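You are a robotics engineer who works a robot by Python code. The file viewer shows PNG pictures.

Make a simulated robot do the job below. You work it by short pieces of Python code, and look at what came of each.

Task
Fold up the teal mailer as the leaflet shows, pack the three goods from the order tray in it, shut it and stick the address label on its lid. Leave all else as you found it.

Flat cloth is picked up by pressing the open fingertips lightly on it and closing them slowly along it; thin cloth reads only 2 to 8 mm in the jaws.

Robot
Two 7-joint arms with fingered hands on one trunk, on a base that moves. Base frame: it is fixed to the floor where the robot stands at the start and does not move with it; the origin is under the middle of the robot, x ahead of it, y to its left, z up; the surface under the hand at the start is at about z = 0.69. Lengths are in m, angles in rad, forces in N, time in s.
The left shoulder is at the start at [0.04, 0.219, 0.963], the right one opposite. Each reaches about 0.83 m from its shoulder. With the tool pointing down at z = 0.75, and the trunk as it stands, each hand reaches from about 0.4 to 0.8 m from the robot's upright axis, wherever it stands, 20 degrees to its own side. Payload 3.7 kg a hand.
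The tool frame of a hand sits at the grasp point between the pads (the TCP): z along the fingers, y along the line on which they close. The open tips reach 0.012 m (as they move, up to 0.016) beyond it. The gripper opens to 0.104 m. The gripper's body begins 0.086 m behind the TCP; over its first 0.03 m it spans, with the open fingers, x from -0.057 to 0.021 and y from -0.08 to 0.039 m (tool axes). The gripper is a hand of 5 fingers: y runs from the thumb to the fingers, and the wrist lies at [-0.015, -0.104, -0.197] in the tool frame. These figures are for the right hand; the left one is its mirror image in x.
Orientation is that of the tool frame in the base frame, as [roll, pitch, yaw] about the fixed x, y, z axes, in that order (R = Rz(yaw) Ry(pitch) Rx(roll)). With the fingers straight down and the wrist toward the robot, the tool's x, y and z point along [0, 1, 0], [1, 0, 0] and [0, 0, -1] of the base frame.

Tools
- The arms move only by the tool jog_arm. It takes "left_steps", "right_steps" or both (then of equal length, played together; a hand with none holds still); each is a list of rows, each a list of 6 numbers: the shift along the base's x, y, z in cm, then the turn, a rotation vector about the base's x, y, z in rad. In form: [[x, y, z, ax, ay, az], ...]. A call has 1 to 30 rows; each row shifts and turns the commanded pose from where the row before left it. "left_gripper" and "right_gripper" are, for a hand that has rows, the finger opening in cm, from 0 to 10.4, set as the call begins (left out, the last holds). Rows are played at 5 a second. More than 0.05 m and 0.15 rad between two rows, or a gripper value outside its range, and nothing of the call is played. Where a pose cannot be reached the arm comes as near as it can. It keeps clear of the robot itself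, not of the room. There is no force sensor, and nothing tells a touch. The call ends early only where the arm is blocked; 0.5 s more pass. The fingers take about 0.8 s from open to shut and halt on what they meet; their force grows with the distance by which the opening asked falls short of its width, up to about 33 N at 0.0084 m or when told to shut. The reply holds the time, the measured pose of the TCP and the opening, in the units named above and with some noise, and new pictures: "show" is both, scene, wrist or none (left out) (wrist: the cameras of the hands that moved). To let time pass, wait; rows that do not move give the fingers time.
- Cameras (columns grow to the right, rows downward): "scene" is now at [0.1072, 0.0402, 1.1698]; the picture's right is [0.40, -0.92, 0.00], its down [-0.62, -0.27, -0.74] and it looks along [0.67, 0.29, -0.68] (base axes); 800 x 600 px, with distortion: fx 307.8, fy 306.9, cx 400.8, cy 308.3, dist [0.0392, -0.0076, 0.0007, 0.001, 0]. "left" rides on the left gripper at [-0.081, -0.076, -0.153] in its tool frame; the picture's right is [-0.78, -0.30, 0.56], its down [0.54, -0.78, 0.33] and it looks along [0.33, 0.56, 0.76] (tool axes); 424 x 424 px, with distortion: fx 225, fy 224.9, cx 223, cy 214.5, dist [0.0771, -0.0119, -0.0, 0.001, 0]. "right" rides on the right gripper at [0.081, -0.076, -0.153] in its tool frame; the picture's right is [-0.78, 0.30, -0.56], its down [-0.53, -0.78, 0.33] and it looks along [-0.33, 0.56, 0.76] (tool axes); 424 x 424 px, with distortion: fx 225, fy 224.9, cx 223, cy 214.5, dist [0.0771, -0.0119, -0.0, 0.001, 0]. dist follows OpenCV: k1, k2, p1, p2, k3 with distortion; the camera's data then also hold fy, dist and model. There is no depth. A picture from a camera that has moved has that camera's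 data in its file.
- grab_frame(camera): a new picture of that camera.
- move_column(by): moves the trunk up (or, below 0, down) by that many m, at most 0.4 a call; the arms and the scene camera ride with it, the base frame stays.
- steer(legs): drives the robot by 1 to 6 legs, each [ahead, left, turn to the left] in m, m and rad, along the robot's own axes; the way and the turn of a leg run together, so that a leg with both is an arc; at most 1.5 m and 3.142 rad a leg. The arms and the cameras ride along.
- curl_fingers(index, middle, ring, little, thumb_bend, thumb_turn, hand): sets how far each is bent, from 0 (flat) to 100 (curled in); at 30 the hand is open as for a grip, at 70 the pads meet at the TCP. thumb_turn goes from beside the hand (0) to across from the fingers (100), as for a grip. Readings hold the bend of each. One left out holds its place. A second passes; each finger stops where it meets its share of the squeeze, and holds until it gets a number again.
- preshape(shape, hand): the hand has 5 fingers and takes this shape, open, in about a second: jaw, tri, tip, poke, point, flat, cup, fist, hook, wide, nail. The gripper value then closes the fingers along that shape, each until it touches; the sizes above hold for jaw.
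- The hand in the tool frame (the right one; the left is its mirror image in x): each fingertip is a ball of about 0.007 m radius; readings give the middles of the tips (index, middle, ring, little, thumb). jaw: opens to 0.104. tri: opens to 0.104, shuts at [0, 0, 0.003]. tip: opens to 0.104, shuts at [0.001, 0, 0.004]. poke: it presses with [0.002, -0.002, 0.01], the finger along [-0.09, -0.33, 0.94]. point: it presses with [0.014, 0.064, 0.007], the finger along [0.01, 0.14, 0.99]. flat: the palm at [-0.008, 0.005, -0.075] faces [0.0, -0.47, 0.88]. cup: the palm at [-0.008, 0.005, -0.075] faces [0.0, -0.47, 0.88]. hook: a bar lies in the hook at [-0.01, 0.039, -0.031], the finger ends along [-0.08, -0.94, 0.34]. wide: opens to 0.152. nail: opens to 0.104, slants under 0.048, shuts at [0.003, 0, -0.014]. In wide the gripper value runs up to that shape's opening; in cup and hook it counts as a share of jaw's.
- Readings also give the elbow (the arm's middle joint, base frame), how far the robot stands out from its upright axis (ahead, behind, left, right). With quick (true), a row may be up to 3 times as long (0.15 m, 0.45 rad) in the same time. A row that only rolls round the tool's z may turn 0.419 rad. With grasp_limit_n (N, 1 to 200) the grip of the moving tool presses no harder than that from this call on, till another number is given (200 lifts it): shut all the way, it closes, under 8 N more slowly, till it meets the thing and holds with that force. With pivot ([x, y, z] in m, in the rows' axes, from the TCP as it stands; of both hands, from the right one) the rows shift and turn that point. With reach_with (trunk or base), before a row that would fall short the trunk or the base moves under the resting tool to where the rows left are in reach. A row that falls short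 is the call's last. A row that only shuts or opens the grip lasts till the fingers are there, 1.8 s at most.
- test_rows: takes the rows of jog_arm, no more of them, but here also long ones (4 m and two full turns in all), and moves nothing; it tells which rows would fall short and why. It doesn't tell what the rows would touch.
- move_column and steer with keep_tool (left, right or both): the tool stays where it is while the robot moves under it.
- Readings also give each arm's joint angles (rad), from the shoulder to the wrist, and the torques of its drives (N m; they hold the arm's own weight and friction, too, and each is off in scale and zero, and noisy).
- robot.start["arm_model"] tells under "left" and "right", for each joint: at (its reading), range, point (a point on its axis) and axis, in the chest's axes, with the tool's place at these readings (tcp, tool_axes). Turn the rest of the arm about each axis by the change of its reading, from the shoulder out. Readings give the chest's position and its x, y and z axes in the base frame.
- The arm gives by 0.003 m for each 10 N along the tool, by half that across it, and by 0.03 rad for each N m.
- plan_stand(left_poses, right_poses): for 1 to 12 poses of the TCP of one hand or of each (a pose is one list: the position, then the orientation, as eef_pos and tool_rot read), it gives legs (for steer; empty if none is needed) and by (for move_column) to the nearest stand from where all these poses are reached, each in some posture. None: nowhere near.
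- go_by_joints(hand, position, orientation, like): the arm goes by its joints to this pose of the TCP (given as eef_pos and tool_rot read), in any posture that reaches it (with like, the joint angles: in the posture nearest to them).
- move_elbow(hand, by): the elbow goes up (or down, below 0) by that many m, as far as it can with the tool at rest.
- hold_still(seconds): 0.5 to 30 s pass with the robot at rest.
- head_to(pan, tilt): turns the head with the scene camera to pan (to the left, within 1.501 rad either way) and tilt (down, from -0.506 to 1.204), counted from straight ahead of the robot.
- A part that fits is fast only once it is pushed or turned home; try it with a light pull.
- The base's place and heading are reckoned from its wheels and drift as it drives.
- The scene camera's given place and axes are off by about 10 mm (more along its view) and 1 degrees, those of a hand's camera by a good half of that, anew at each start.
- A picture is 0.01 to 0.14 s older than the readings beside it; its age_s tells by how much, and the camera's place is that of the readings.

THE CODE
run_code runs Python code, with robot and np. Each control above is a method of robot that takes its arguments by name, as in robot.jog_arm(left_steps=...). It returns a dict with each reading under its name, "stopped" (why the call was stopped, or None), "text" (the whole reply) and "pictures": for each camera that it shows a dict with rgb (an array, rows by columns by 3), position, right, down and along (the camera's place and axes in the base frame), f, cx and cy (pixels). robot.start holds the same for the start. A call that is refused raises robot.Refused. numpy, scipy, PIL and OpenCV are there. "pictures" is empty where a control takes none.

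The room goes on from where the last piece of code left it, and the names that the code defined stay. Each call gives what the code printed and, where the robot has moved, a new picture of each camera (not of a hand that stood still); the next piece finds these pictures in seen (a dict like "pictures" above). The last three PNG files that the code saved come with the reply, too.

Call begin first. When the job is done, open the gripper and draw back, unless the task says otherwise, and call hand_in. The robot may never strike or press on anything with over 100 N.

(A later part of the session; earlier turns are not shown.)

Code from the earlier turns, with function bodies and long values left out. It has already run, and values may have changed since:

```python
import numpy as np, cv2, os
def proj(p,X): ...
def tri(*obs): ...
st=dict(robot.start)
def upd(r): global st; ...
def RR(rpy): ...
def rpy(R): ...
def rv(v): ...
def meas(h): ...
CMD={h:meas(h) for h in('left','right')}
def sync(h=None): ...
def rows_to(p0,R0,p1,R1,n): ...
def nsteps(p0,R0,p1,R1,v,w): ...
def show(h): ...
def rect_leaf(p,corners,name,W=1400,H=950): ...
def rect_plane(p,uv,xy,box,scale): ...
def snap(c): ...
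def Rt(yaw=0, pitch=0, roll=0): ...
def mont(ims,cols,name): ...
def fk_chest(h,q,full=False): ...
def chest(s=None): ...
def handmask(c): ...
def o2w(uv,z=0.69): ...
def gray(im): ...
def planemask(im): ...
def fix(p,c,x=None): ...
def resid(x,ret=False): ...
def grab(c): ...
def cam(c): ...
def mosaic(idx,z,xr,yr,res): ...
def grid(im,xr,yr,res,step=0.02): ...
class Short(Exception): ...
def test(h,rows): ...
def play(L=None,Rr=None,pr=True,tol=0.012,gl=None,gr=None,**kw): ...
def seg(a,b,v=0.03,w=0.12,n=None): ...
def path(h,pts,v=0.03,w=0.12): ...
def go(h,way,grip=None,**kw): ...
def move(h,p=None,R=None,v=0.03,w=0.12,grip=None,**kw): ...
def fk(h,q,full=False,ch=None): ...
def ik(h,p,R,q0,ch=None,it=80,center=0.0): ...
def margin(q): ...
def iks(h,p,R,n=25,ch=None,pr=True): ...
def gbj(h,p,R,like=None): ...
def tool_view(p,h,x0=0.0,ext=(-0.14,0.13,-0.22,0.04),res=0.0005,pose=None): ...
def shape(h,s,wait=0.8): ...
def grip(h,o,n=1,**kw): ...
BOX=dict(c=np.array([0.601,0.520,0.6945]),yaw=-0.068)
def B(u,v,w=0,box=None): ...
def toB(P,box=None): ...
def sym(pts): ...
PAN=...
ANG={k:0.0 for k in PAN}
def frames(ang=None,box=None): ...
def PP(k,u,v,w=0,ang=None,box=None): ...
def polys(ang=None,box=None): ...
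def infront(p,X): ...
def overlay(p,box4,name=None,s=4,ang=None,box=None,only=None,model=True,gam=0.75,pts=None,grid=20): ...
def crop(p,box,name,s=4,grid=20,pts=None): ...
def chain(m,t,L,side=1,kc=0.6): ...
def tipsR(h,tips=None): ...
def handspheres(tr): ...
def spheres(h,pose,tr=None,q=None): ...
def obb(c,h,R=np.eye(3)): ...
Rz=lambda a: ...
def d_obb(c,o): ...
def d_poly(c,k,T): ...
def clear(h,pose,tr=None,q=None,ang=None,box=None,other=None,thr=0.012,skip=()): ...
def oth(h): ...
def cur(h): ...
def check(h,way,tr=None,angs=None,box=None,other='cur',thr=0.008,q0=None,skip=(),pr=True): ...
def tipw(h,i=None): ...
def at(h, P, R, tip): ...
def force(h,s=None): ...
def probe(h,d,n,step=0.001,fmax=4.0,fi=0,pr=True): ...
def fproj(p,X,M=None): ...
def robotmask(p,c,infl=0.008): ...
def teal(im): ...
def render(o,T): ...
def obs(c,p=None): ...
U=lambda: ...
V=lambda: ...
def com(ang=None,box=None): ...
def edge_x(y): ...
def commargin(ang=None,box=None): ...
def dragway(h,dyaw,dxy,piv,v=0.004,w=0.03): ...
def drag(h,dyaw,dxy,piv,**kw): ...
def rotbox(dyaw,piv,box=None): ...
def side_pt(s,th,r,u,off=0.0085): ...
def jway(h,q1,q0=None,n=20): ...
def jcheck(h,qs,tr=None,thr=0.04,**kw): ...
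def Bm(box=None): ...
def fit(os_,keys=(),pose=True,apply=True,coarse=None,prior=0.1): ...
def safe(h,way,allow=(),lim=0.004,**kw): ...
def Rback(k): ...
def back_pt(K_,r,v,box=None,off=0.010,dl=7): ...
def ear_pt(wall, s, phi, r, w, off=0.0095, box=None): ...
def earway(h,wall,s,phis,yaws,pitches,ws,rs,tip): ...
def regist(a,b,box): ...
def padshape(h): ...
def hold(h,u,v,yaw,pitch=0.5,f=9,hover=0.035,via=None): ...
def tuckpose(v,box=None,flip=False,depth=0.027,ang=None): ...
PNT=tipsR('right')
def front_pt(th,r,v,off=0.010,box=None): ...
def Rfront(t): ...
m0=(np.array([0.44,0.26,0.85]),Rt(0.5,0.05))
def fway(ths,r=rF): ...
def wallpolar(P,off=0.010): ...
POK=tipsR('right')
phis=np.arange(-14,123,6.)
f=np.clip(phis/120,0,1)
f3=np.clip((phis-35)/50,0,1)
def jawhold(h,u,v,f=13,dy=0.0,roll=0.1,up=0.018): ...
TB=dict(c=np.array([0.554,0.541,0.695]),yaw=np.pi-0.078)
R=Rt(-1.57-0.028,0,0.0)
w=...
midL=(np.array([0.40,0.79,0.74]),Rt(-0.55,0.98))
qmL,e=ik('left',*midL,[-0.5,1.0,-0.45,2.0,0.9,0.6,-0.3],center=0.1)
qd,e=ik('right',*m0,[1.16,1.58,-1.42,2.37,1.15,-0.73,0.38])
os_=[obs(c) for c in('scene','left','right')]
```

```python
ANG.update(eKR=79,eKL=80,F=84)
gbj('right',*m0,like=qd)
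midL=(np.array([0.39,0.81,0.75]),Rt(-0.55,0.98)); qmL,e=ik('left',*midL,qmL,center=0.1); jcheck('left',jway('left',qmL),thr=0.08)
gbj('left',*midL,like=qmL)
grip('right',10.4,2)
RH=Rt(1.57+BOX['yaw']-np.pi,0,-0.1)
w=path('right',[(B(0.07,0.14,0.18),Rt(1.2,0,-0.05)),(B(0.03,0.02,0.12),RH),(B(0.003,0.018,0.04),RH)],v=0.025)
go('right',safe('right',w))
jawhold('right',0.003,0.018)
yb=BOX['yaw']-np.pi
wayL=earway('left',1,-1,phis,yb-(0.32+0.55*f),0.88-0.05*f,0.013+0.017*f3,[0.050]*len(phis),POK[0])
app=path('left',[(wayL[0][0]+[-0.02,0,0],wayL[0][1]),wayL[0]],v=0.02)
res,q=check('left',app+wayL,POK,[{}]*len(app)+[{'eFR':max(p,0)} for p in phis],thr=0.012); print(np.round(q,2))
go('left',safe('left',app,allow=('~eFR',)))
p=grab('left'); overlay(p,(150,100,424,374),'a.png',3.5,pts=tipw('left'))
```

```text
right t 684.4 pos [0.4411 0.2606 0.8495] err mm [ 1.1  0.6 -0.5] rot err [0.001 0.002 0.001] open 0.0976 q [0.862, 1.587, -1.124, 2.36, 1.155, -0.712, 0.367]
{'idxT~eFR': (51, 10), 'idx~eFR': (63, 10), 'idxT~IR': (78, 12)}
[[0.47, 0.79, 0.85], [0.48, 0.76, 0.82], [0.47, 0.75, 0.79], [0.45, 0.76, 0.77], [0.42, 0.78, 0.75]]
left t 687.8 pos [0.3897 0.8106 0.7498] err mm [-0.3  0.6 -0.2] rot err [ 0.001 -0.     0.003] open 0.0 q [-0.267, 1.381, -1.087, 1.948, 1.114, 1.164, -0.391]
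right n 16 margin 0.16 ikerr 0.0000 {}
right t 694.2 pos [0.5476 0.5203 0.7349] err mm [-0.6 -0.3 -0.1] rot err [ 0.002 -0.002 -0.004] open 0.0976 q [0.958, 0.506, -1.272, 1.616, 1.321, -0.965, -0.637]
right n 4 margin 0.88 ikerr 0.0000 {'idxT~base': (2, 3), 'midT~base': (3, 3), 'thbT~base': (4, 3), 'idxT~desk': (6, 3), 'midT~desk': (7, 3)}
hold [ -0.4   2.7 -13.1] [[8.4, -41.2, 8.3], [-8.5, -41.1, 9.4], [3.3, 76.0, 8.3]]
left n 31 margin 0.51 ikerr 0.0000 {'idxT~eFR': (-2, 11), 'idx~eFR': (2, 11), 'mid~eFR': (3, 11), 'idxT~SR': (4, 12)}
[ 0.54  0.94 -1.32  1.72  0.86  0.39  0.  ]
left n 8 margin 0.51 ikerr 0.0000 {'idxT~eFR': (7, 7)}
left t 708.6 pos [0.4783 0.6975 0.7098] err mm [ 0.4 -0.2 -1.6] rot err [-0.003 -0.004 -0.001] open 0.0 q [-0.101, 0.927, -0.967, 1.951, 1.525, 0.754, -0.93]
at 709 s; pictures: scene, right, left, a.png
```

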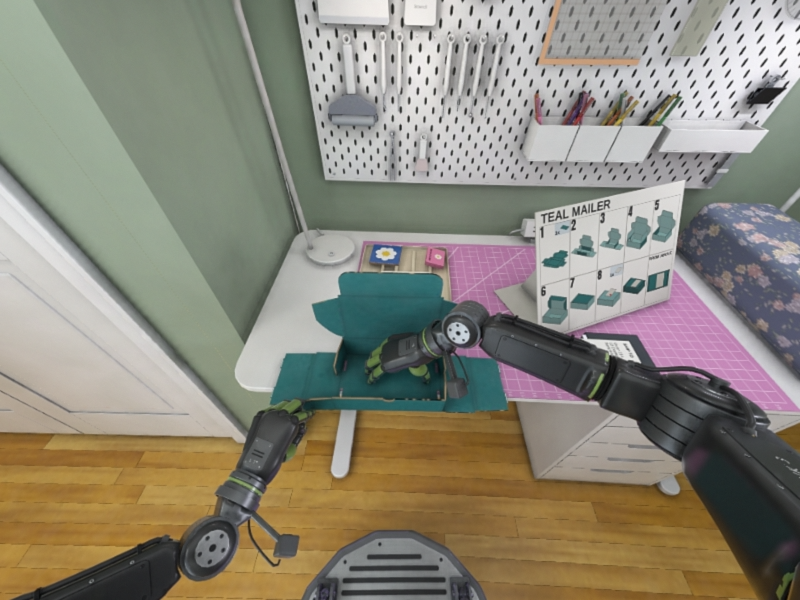

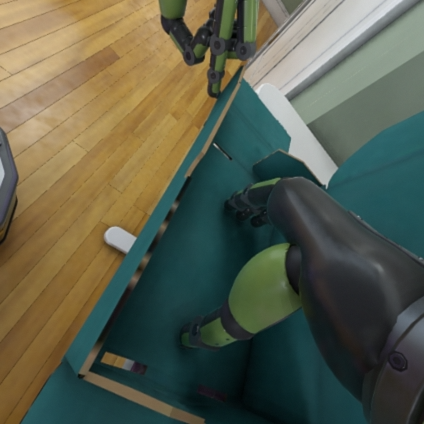

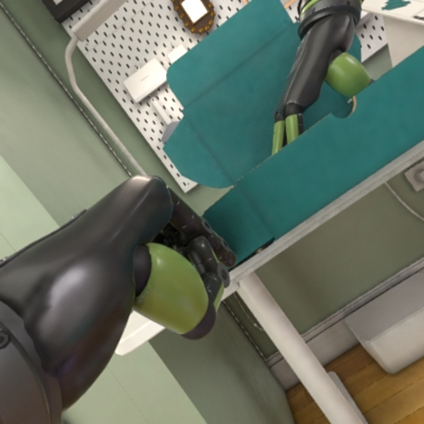

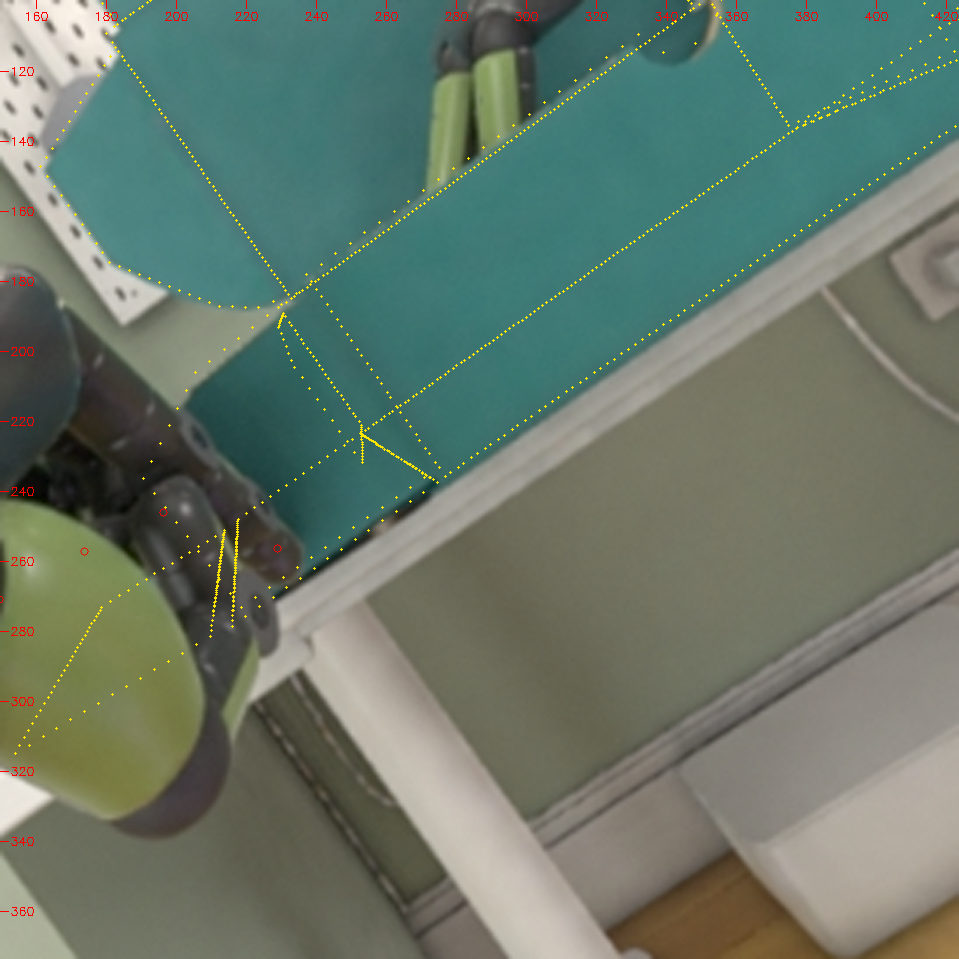

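```python
f0=force('left'); l0=force('right')
for i0,i1 in((0,4),(4,7)):
    go('left',wayL[i0:i1],pr=False); print(phis[i1-1],np.round(toB(tipw('left',0))*1000,1),np.round(toB(ear_pt(1,-1,phis[i1-1],0.05,0.013))*1000,1),st['left_fingertips'][0],np.round(force('left')-f0,1),np.round(force('right')-l0,1))
p=grab('scene'); overlay(p,(250,310,450,460),'a.png',5,ang={'eFR':phis[i1-1]},pts=tipw('left'))
```

```text
4.0 [  67.6 -154.1   13. ] [  71.2 -155.    13. ] [-0.0024, -0.0002, 0.0028] [ 2.1 -1.  -0.7] [-0.7  0.5  0.6]
22.0 [  52.7 -154.4   13.8] [  55.3 -154.4   13. ] [-0.0023, -0.0005, 0.0032] [ 2.7 -0.3  0.1] [-0.6  0.2  2.3]
at 714 s; pictures: scene, left, a.png
```

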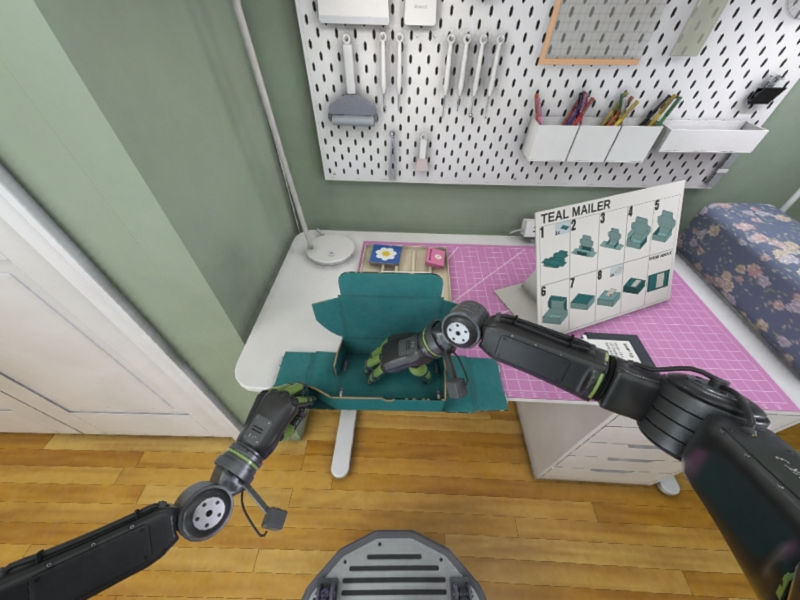

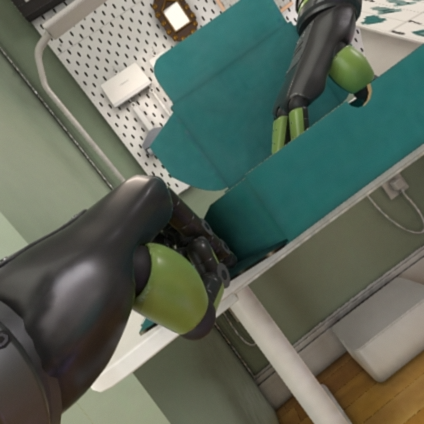

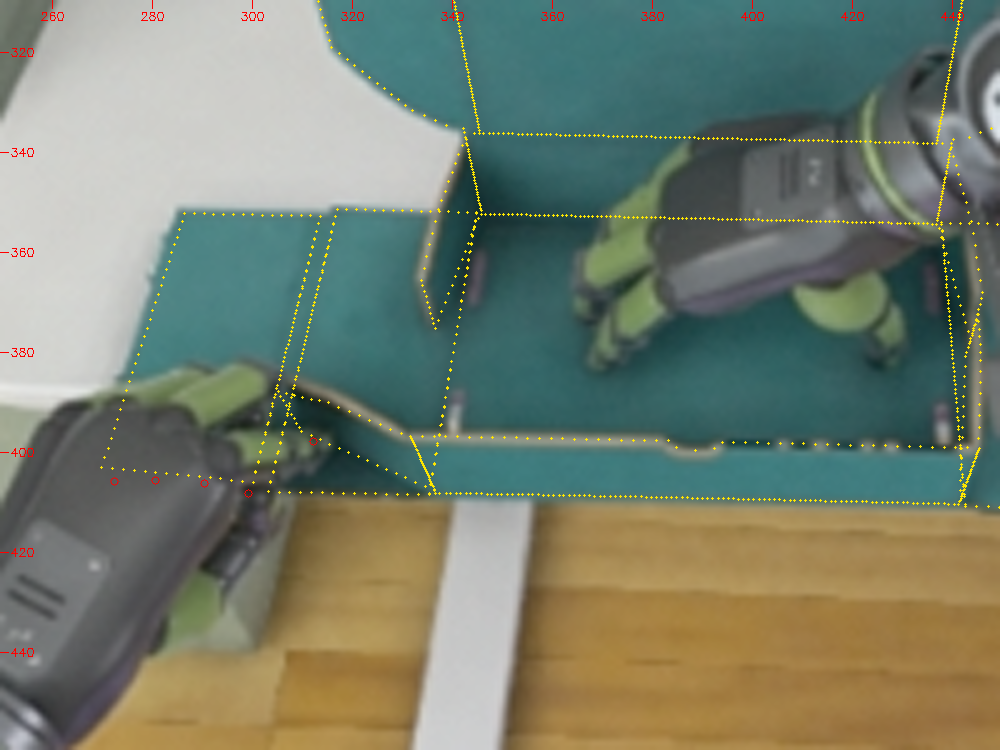

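```python
go('left',wayL[7:12],pr=False); print(phis[11],np.round(toB(tipw('left',0))*1000,1),np.round(force('left')-f0,1),np.round(force('right')-l0,1))
go('left',wayL[12:],pr=False); print(phis[-1],np.round(toB(tipw('left',0))*1000,1),np.round(force('left')-f0,1),np.round(force('right')-l0,1))
p=grab('scene'); overlay(p,(250,310,450,460),'a.png',5,ang={'eFR':phis[-1]},pts=tipw('left'))
go('left',wayL[11:-1][::-1],pr=False)
ANG['eFR']=83
w=path('left',[(CMD['left'][0]+[-0.02,0.03,0.02],CMD['left'][1]),(np.array([0.41,0.80,0.73]),Rt(-0.5,1.1))],v=0.02)
go('left',safe('left',w))
shape('left','point')
os_=[obs(c) for c in('scene','left')]; fit(os_,['F','SR','IR'],pose=False)
overlay(os_[0]['p'],(250,290,520,460),'b.png',4); overlay(os_[1]['p'],(124,0,424,300),'c.png',3.2)
```

```text
52.0 [  35.8 -144.9   18. ] [ 3.  -0.3  0.8] [ 0.1 -0.2  1.3]
118.0 [ 18.3 -88.7  28.2] [ 7.8  0.1 -0.2] [ 0.7 -0.5  0.5]
left n 10 margin 0.60 ikerr 0.0000 {}
left t 728.2 pos [0.4114 0.798  0.7297] err mm [ 1.4 -2.  -0.3] rot err [-0.001  0.001 -0.008] open 0.0 q [-0.206, 1.206, -1.082, 1.796, 1.052, 1.211, -0.36]
fit 4024->3649 c [0.5525 0.5384 0.695 ] yaw 3.069 {'F': 79.9, 'SR': 4.5, 'IR': 3.5}
at 731 s; pictures: scene, left, a.png, b.png, c.png
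```

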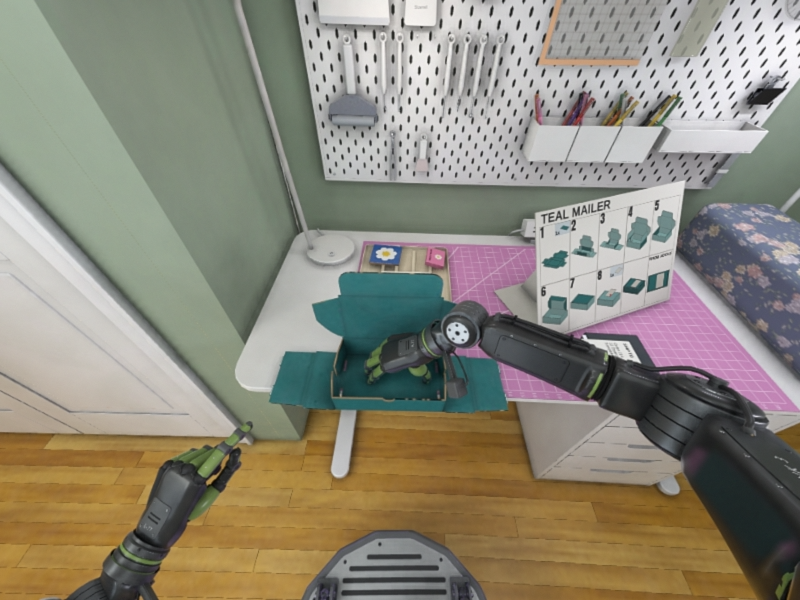

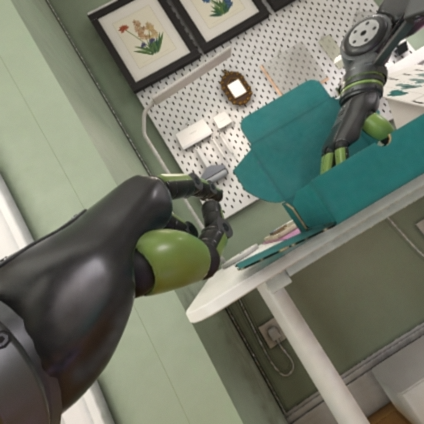

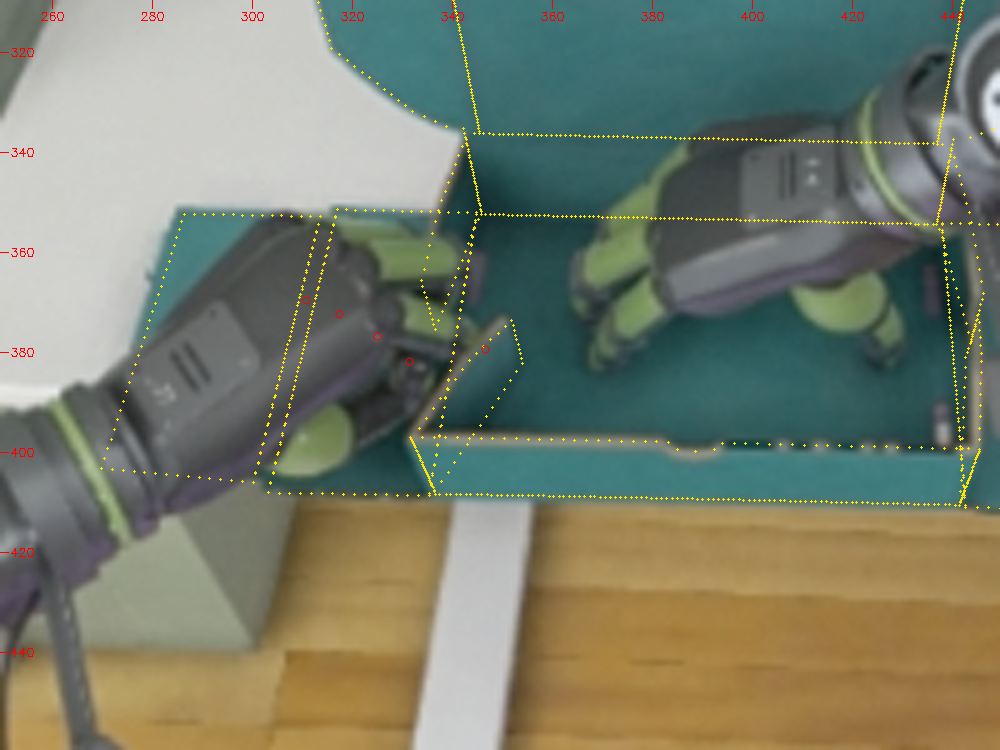

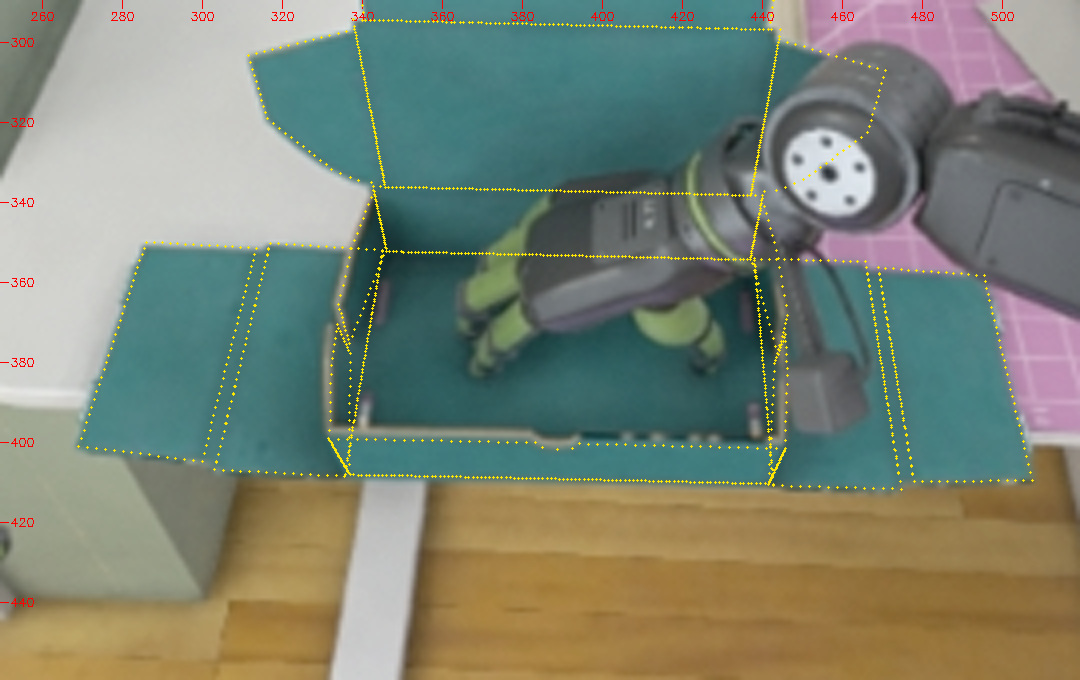

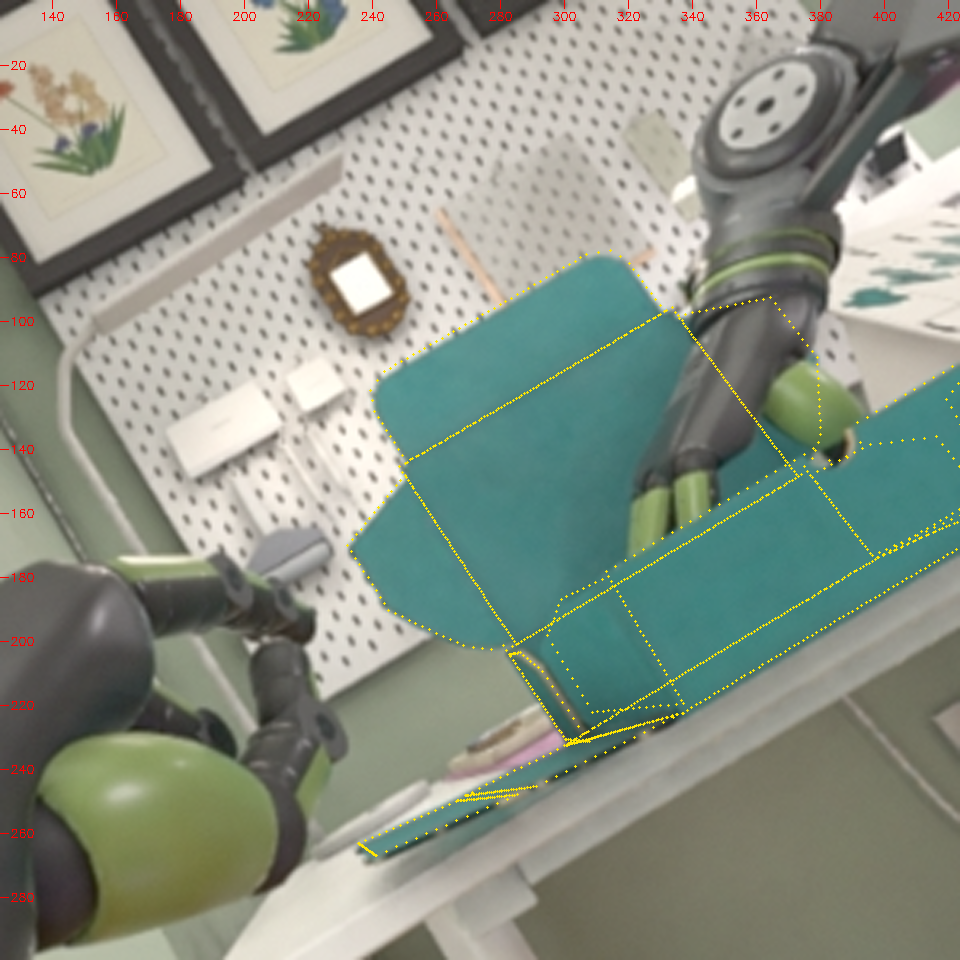

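```python
ANG.update(F=85,eFR=80,SR=3,IR=4)
print({k:PAN[k] for k in('SR','TR','IR')})
def sideang(s,a,t,i): k='L' if s>0 else 'R'; return {'S'+k:a,'T'+k:t,'I'+k:i}
def inner_pt(s,ang,rI,u,off=0.010,box=None): return PP('IL' if s>0 else 'IR',u,s*(0.1785+rI),-off,ang,box)
def stageA(h,s,tip,u0=0.050,u1=0.042,rI=0.040,yoff=0.25,p0=1.42,p1=1.25):
    yb=BOX['yaw']-np.pi; seq=[(a,17*np.clip(a/37,0,1),15*np.clip(a/37,0,1)) for a in np.arange(-6,91,4.)]+[(90,17+d,15+d*0.9) for d in(3,6,9,12)]
    angs=[sideang(s,*x) for x in seq]; way=[]
    for x,a in zip(seq,angs):
        f=np.clip((x[0]-8)/30,0,1); g=np.clip(x[0]/90,0,1)
        way.append(at(h,inner_pt(s,a,rI,u0+(u1-u0)*f),Rt(yb+s*yoff,p0+(p1-p0)*g),tip))
    return way,angs,seq
wA,aA,sA=stageA('left',-1,PNT[0])
aA2=[{k:max(v,ANG[k]) for k,v in a.items()} for a in aA]
app=path('left',[(wA[0][0]+[-0.045,0.01,0.0],wA[0][1]),wA[0]],v=0.02)
res,q=check('left',app+wA,PNT,[{}]*len(app)+aA2,thr=0.012); print(np.round(q,2),len(app))
print({k:round(d*1000) for k,d in clear('right',meas('right'),None,st['right_joint angles'],aA[-1],thr=0.03,skip=('base','desk')).items()})
```

```text
{'SR': ('base', (0, -0.1075), (0, -1), [(-0.068, -0.1075), (0.068, -0.1075), (0.068, -0.1715), (-0.068, -0.1715)]), 'TR': ('SR', (0, -0.1715), (0, -1), [(-0.064, -0.1715), (0.064, -0.1715), (0.064, -0.1785), (-0.064, -0.1785)]), 'IR': ('TR', (0, -0.1785), (0, -1), [(-0.064, -0.1785), (0.064, -0.1785), (0.061, -0.2385), (-0.061, -0.2385)])}
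left n 39 margin 0.35 ikerr 0.0000 {'idx~IR': (0, 14), 'thb~F': (0, 37), 'idxT~IR': (0, 14), 'thbT~F': (0, 38), 'mid~F': (3, 38), 'mid~SR': (3, 38), 'thb~eFR': (4, 33), 'mid~eFR': (4, 38), 'mid~TR': (5, 38), 'mid~IR': (5, 38), 'thbT~eFR': (5, 33), 'thb~SR': (5, 32), 'thbT~IR': (5, 35), 'thbT~SR': (6, 32), 'thb~TR': (8, 32), 'thb~IR': (8, 32), 'thbT~TR': (8, 32), 'idxT~desk': (12, 9)}
[-0.21  0.51 -0.73  1.7   0.87  0.84 -0.62] 10
{'lit~K': 22, 'litT~K': 20, 'wrist~lid': 22, 'palm~lid': 20, 'lit~lid': 24, 'litT~lid': 25, 'wrist~tuck': 23, 'thbT~eFL': 28, 'thbT~SL': 25, 'wrist~dL': 22}
at 731 s; pictures: none, as the robot has not moved
```

```python
wA,aA,sA=stageA('left',-1,PNT[0],u0=0.048,u1=0.047,rI=0.042,yoff=0.18,p1=1.28)
aA2=[{k:max(v,ANG[k]) for k,v in a.items()} for a in aA]
app=path('left',[(wA[0][0]+[-0.045,0.01,0.0],wA[0][1]),wA[0]],v=0.02)
res,q=check('left',app+wA,PNT,[{}]*len(app)+aA2,thr=0.010); print(np.round(q,2),len(app))
go('left',safe('left',app,pr=False))
go('left',wA[:13]); print(sA[12],np.round(toB(tipw('left',0))*1000,1),st['left_fingertips'][0])
p=grab('scene'); overlay(p,(230,290,450,460),'a.png',4.5,ang=aA[12],pts=tipw('left'))
p=grab('left'); overlay(p,(150,80,424,354),'b.png',3.5,ang=aA[12],pts=tipw('left'))
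```

```text
left n 39 margin 0.37 ikerr 0.0000 {'idx~IR': (-1, 14), 'idxT~IR': (0, 14), 'thb~F': (4, 37), 'thbT~F': (5, 38), 'mid~F': (5, 38), 'mid~eFR': (7, 38), 'thb~eFR': (7, 33), 'mid~SR': (8, 38), 'thbT~eFR': (8, 33), 'thb~SR': (9, 30), 'idxT~desk': (10, 9), 'thbT~IR': (10, 32), 'mid~IR': (10, 38), 'mid~TR': (10, 38)}
[-0.22  0.45 -0.74  1.67  0.87  0.9  -0.68] 10
left t 736.4 pos [0.5139 0.7757 0.6115] err mm [-1.2 -0.1  0.8] rot err [-0.001 -0.003  0.001] open 0.0 q [0.129, 0.396, -1.025, 0.618, 0.88, 1.611, -0.056]
left t 739.8 pos [0.5093 0.7392 0.7199] err mm [-0.   1.4  0.3] rot err [-0.006  0.001 -0.002] open 0.0961 q [-0.04, 0.738, -0.977, 1.515, 1.044, 1.241, -0.496]
(np.float64(42.0), np.float64(17.0), np.float64(15.0)) [  47.3 -180.7   86.2] [-0.0147, 0.0626, -0.0001]
at 741 s; pictures: scene, left, a.png, b.png
```

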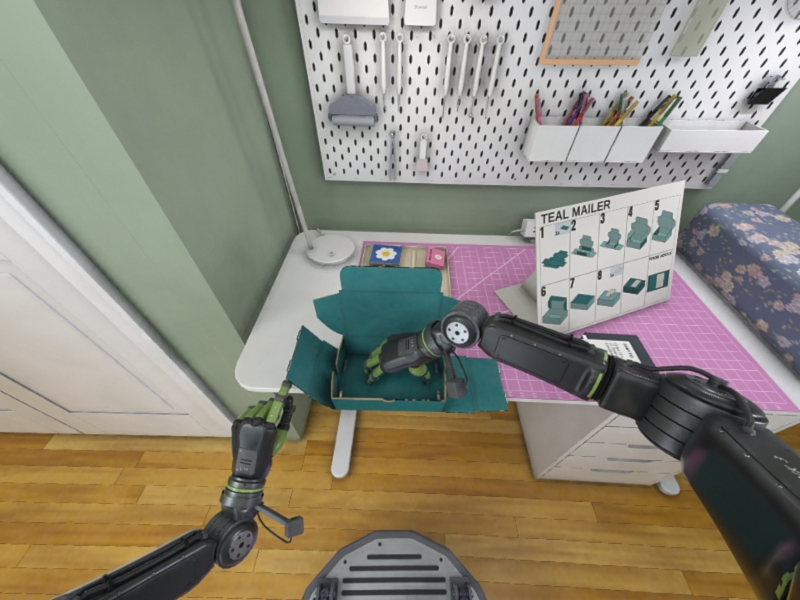

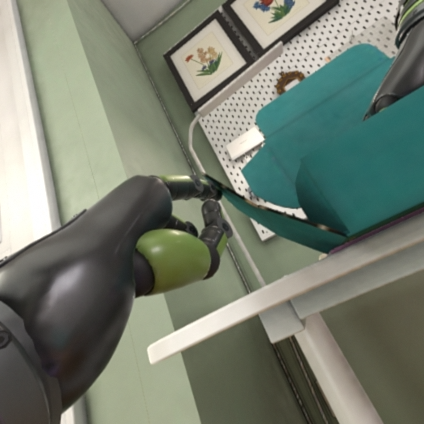

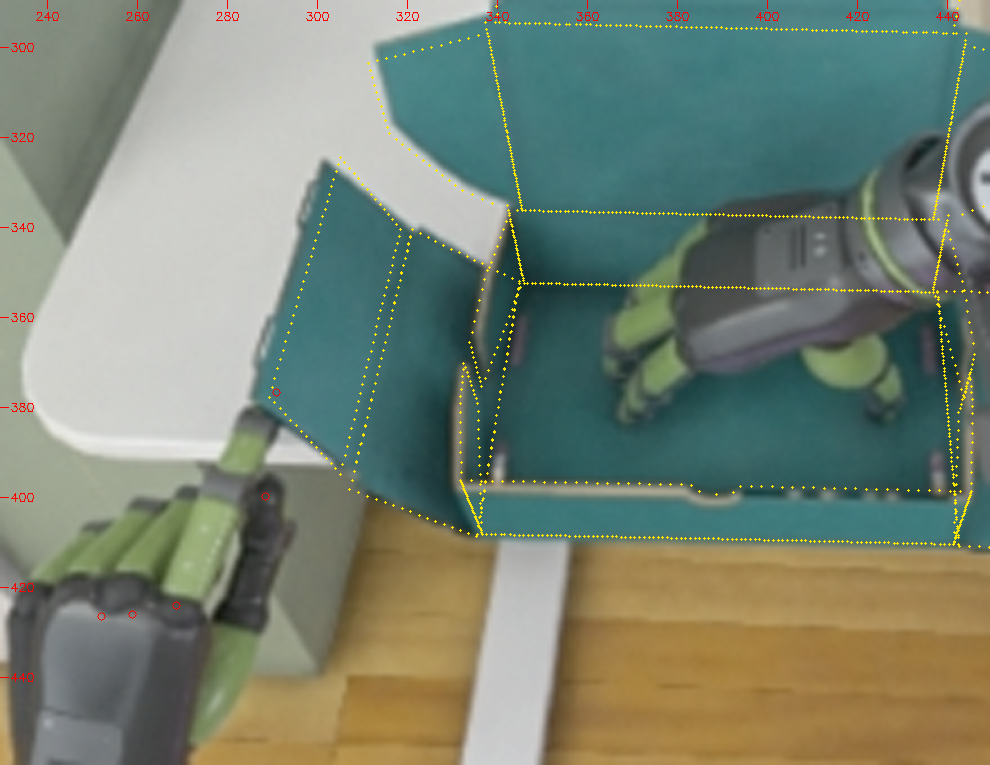

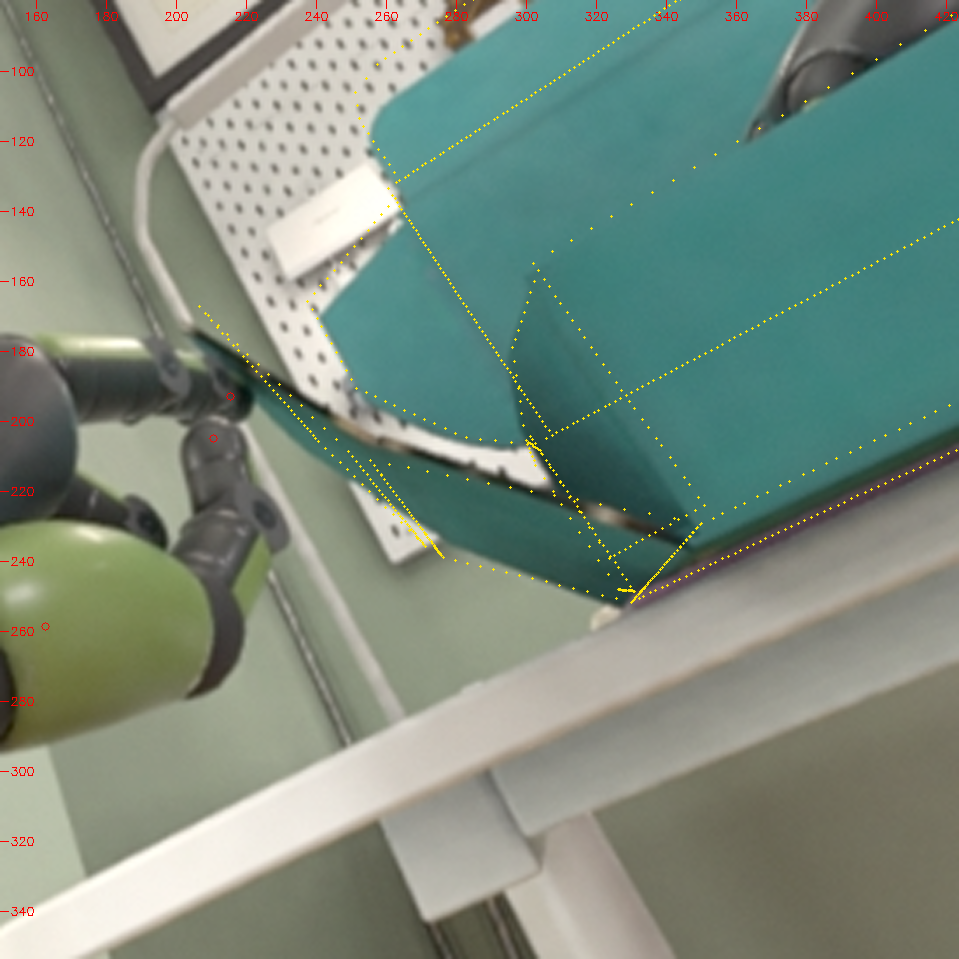

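```python
go('left',wA[13:21],pr=False); print(sA[20],np.round(toB(tipw('left',0))*1000,1),st['left_fingertips'][0])
p=grab('scene'); overlay(p,(250,290,450,440),'a.png',5,ang=aA[20],pts=tipw('left'))
go('left',wA[21:26],pr=False); print(sA[25],np.round(toB(tipw('left',0))*1000,1),st['left_fingertips'][0])
p=grab('scene'); overlay(p,(250,290,450,440),'b.png',5,ang=aA[25],pts=tipw('left'))
p=grab('left'); overlay(p,(150,80,424,354),'c.png',3.5,ang=aA[25],pts=tipw('left'))
```

```text
(np.float64(74.0), np.float64(17.0), np.float64(15.0)) [  47.7 -124.   111.1] [-0.0132, 0.0623, 0.0003]
(90, 20, 17.7) [ 46.3 -91.5 109. ] [-0.0132, 0.0625, -0.0004]
at 748 s; pictures: scene, left, a.png, b.png, c.png
```

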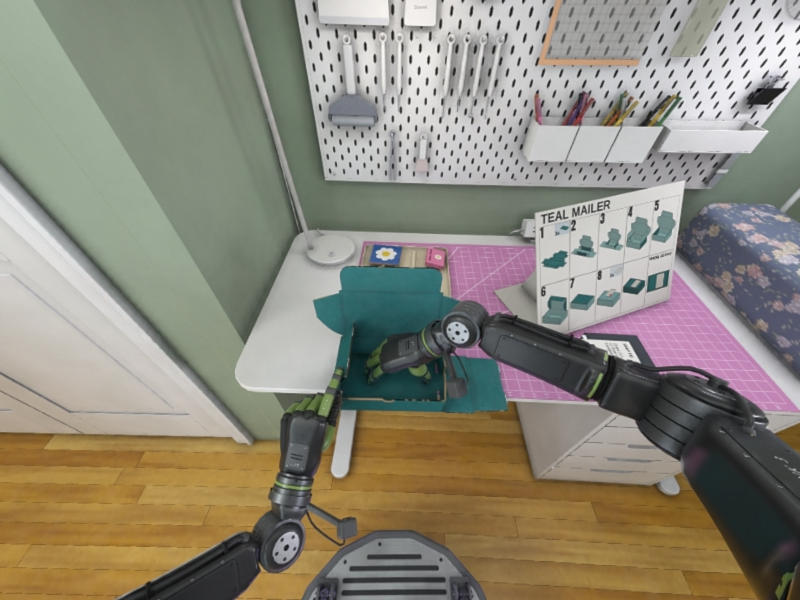

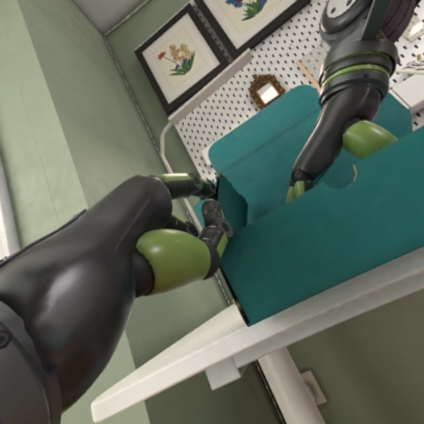

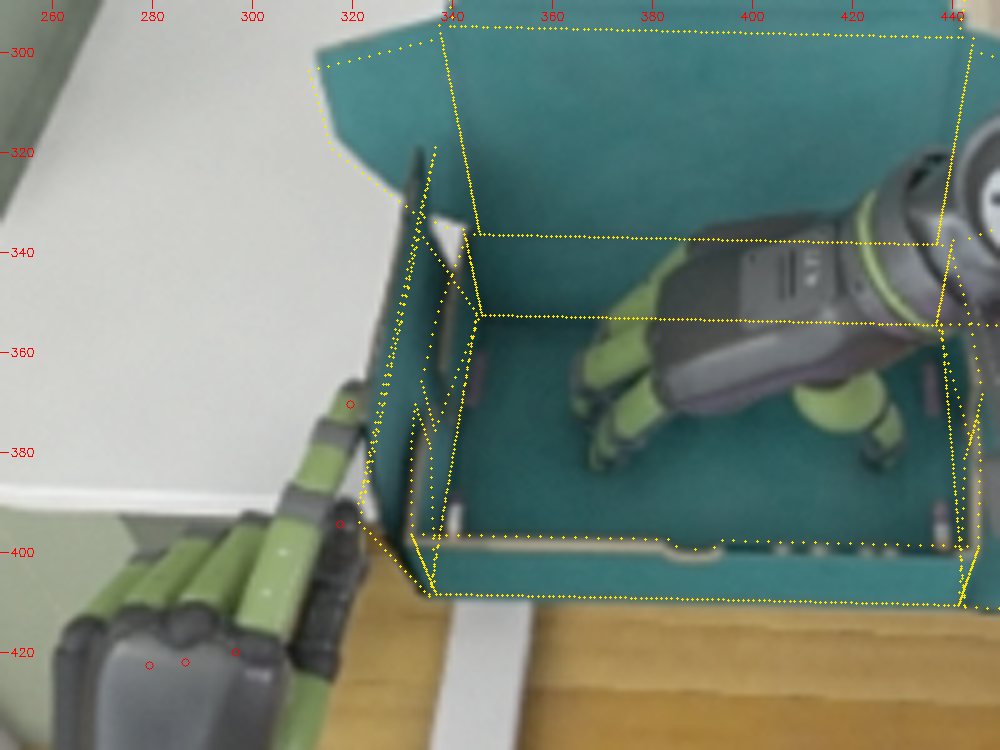

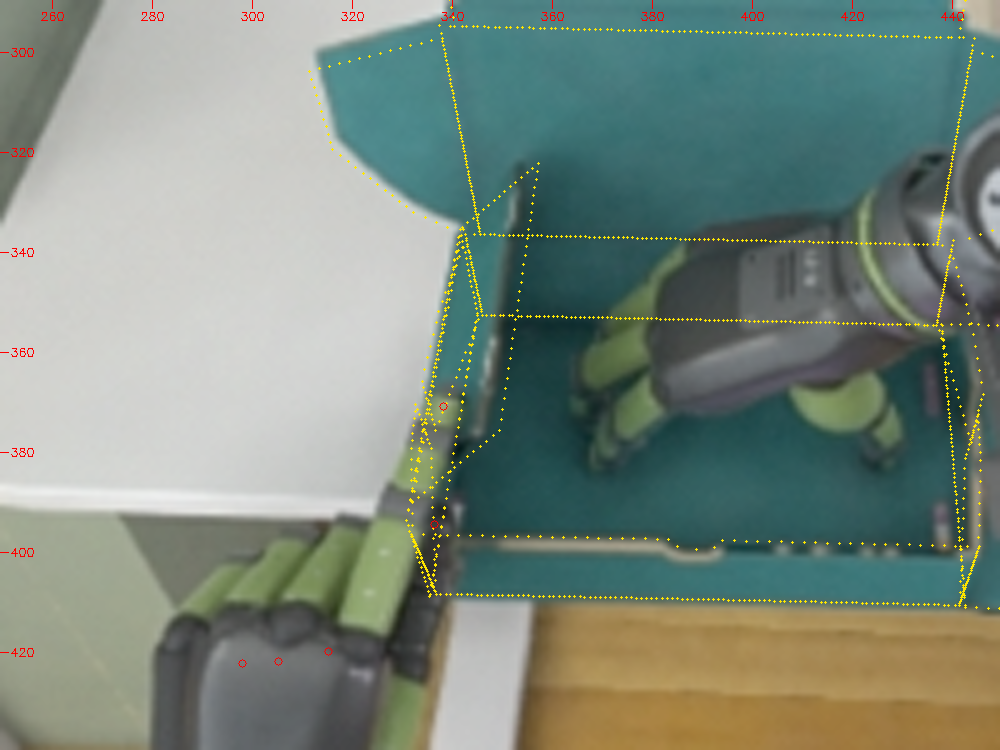

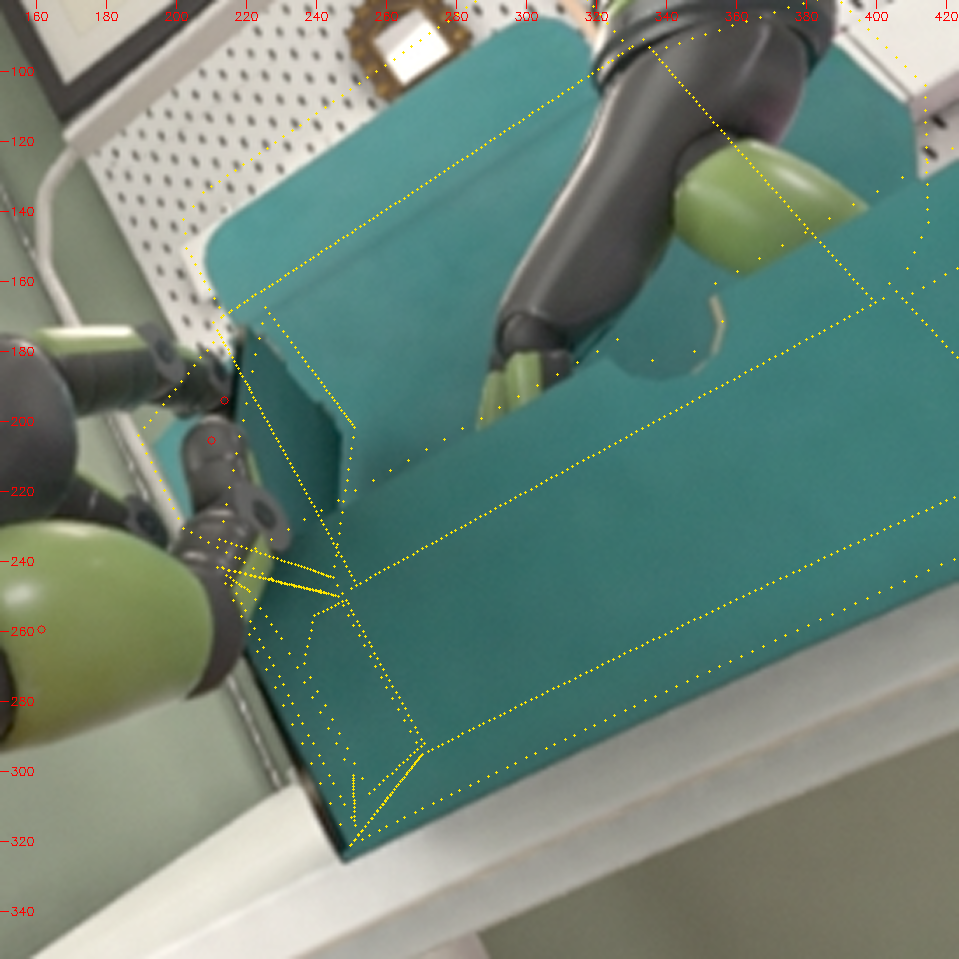

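```python
go('left',wA[26:28],pr=False); print(sA[27],np.round(toB(tipw('left',0))*1000,1),st['left_fingertips'][0])
go('left',wA[9:27][::-1],pr=False)
ANG.update(SR=55,TR=0,IR=3,eFR=88,eKR=88,K=89)
w=path('left',[(CMD['left'][0]+[-0.05,0.01,0.0],CMD['left'][1]),(np.array([0.40,0.80,0.75]),Rt(-0.5,1.0))],v=0.02)
go('left',w)
os_=[obs(c) for c in('scene','left')]; fit(os_,['K','SR','IR','TR'],pose=True)
overlay(os_[0]['p'],(250,270,520,440),'a.png',4); overlay(os_[1]['p'],(124,0,424,300),'b.png',3.2)
```

```text
(90, 26, 23.1) [ 47.6 -81.4 104.7] [-0.0139, 0.0623, -0.0005]
left t 758.6 pos [0.3995 0.8009 0.7517] err mm [-0.5  0.9  1.7] rot err [-0.005  0.005 -0.002] open 0.0 q [-0.312, 1.328, -1.014, 1.967, 1.152, 1.138, -0.443]
fit 5022->3381 c [0.5514 0.5376 0.695 ] yaw 3.073 {'K': 87.3, 'SR': 64.1, 'IR': 9.7, 'TR': 5.0}
at 759 s; pictures: scene, left, a.png, b.png
```

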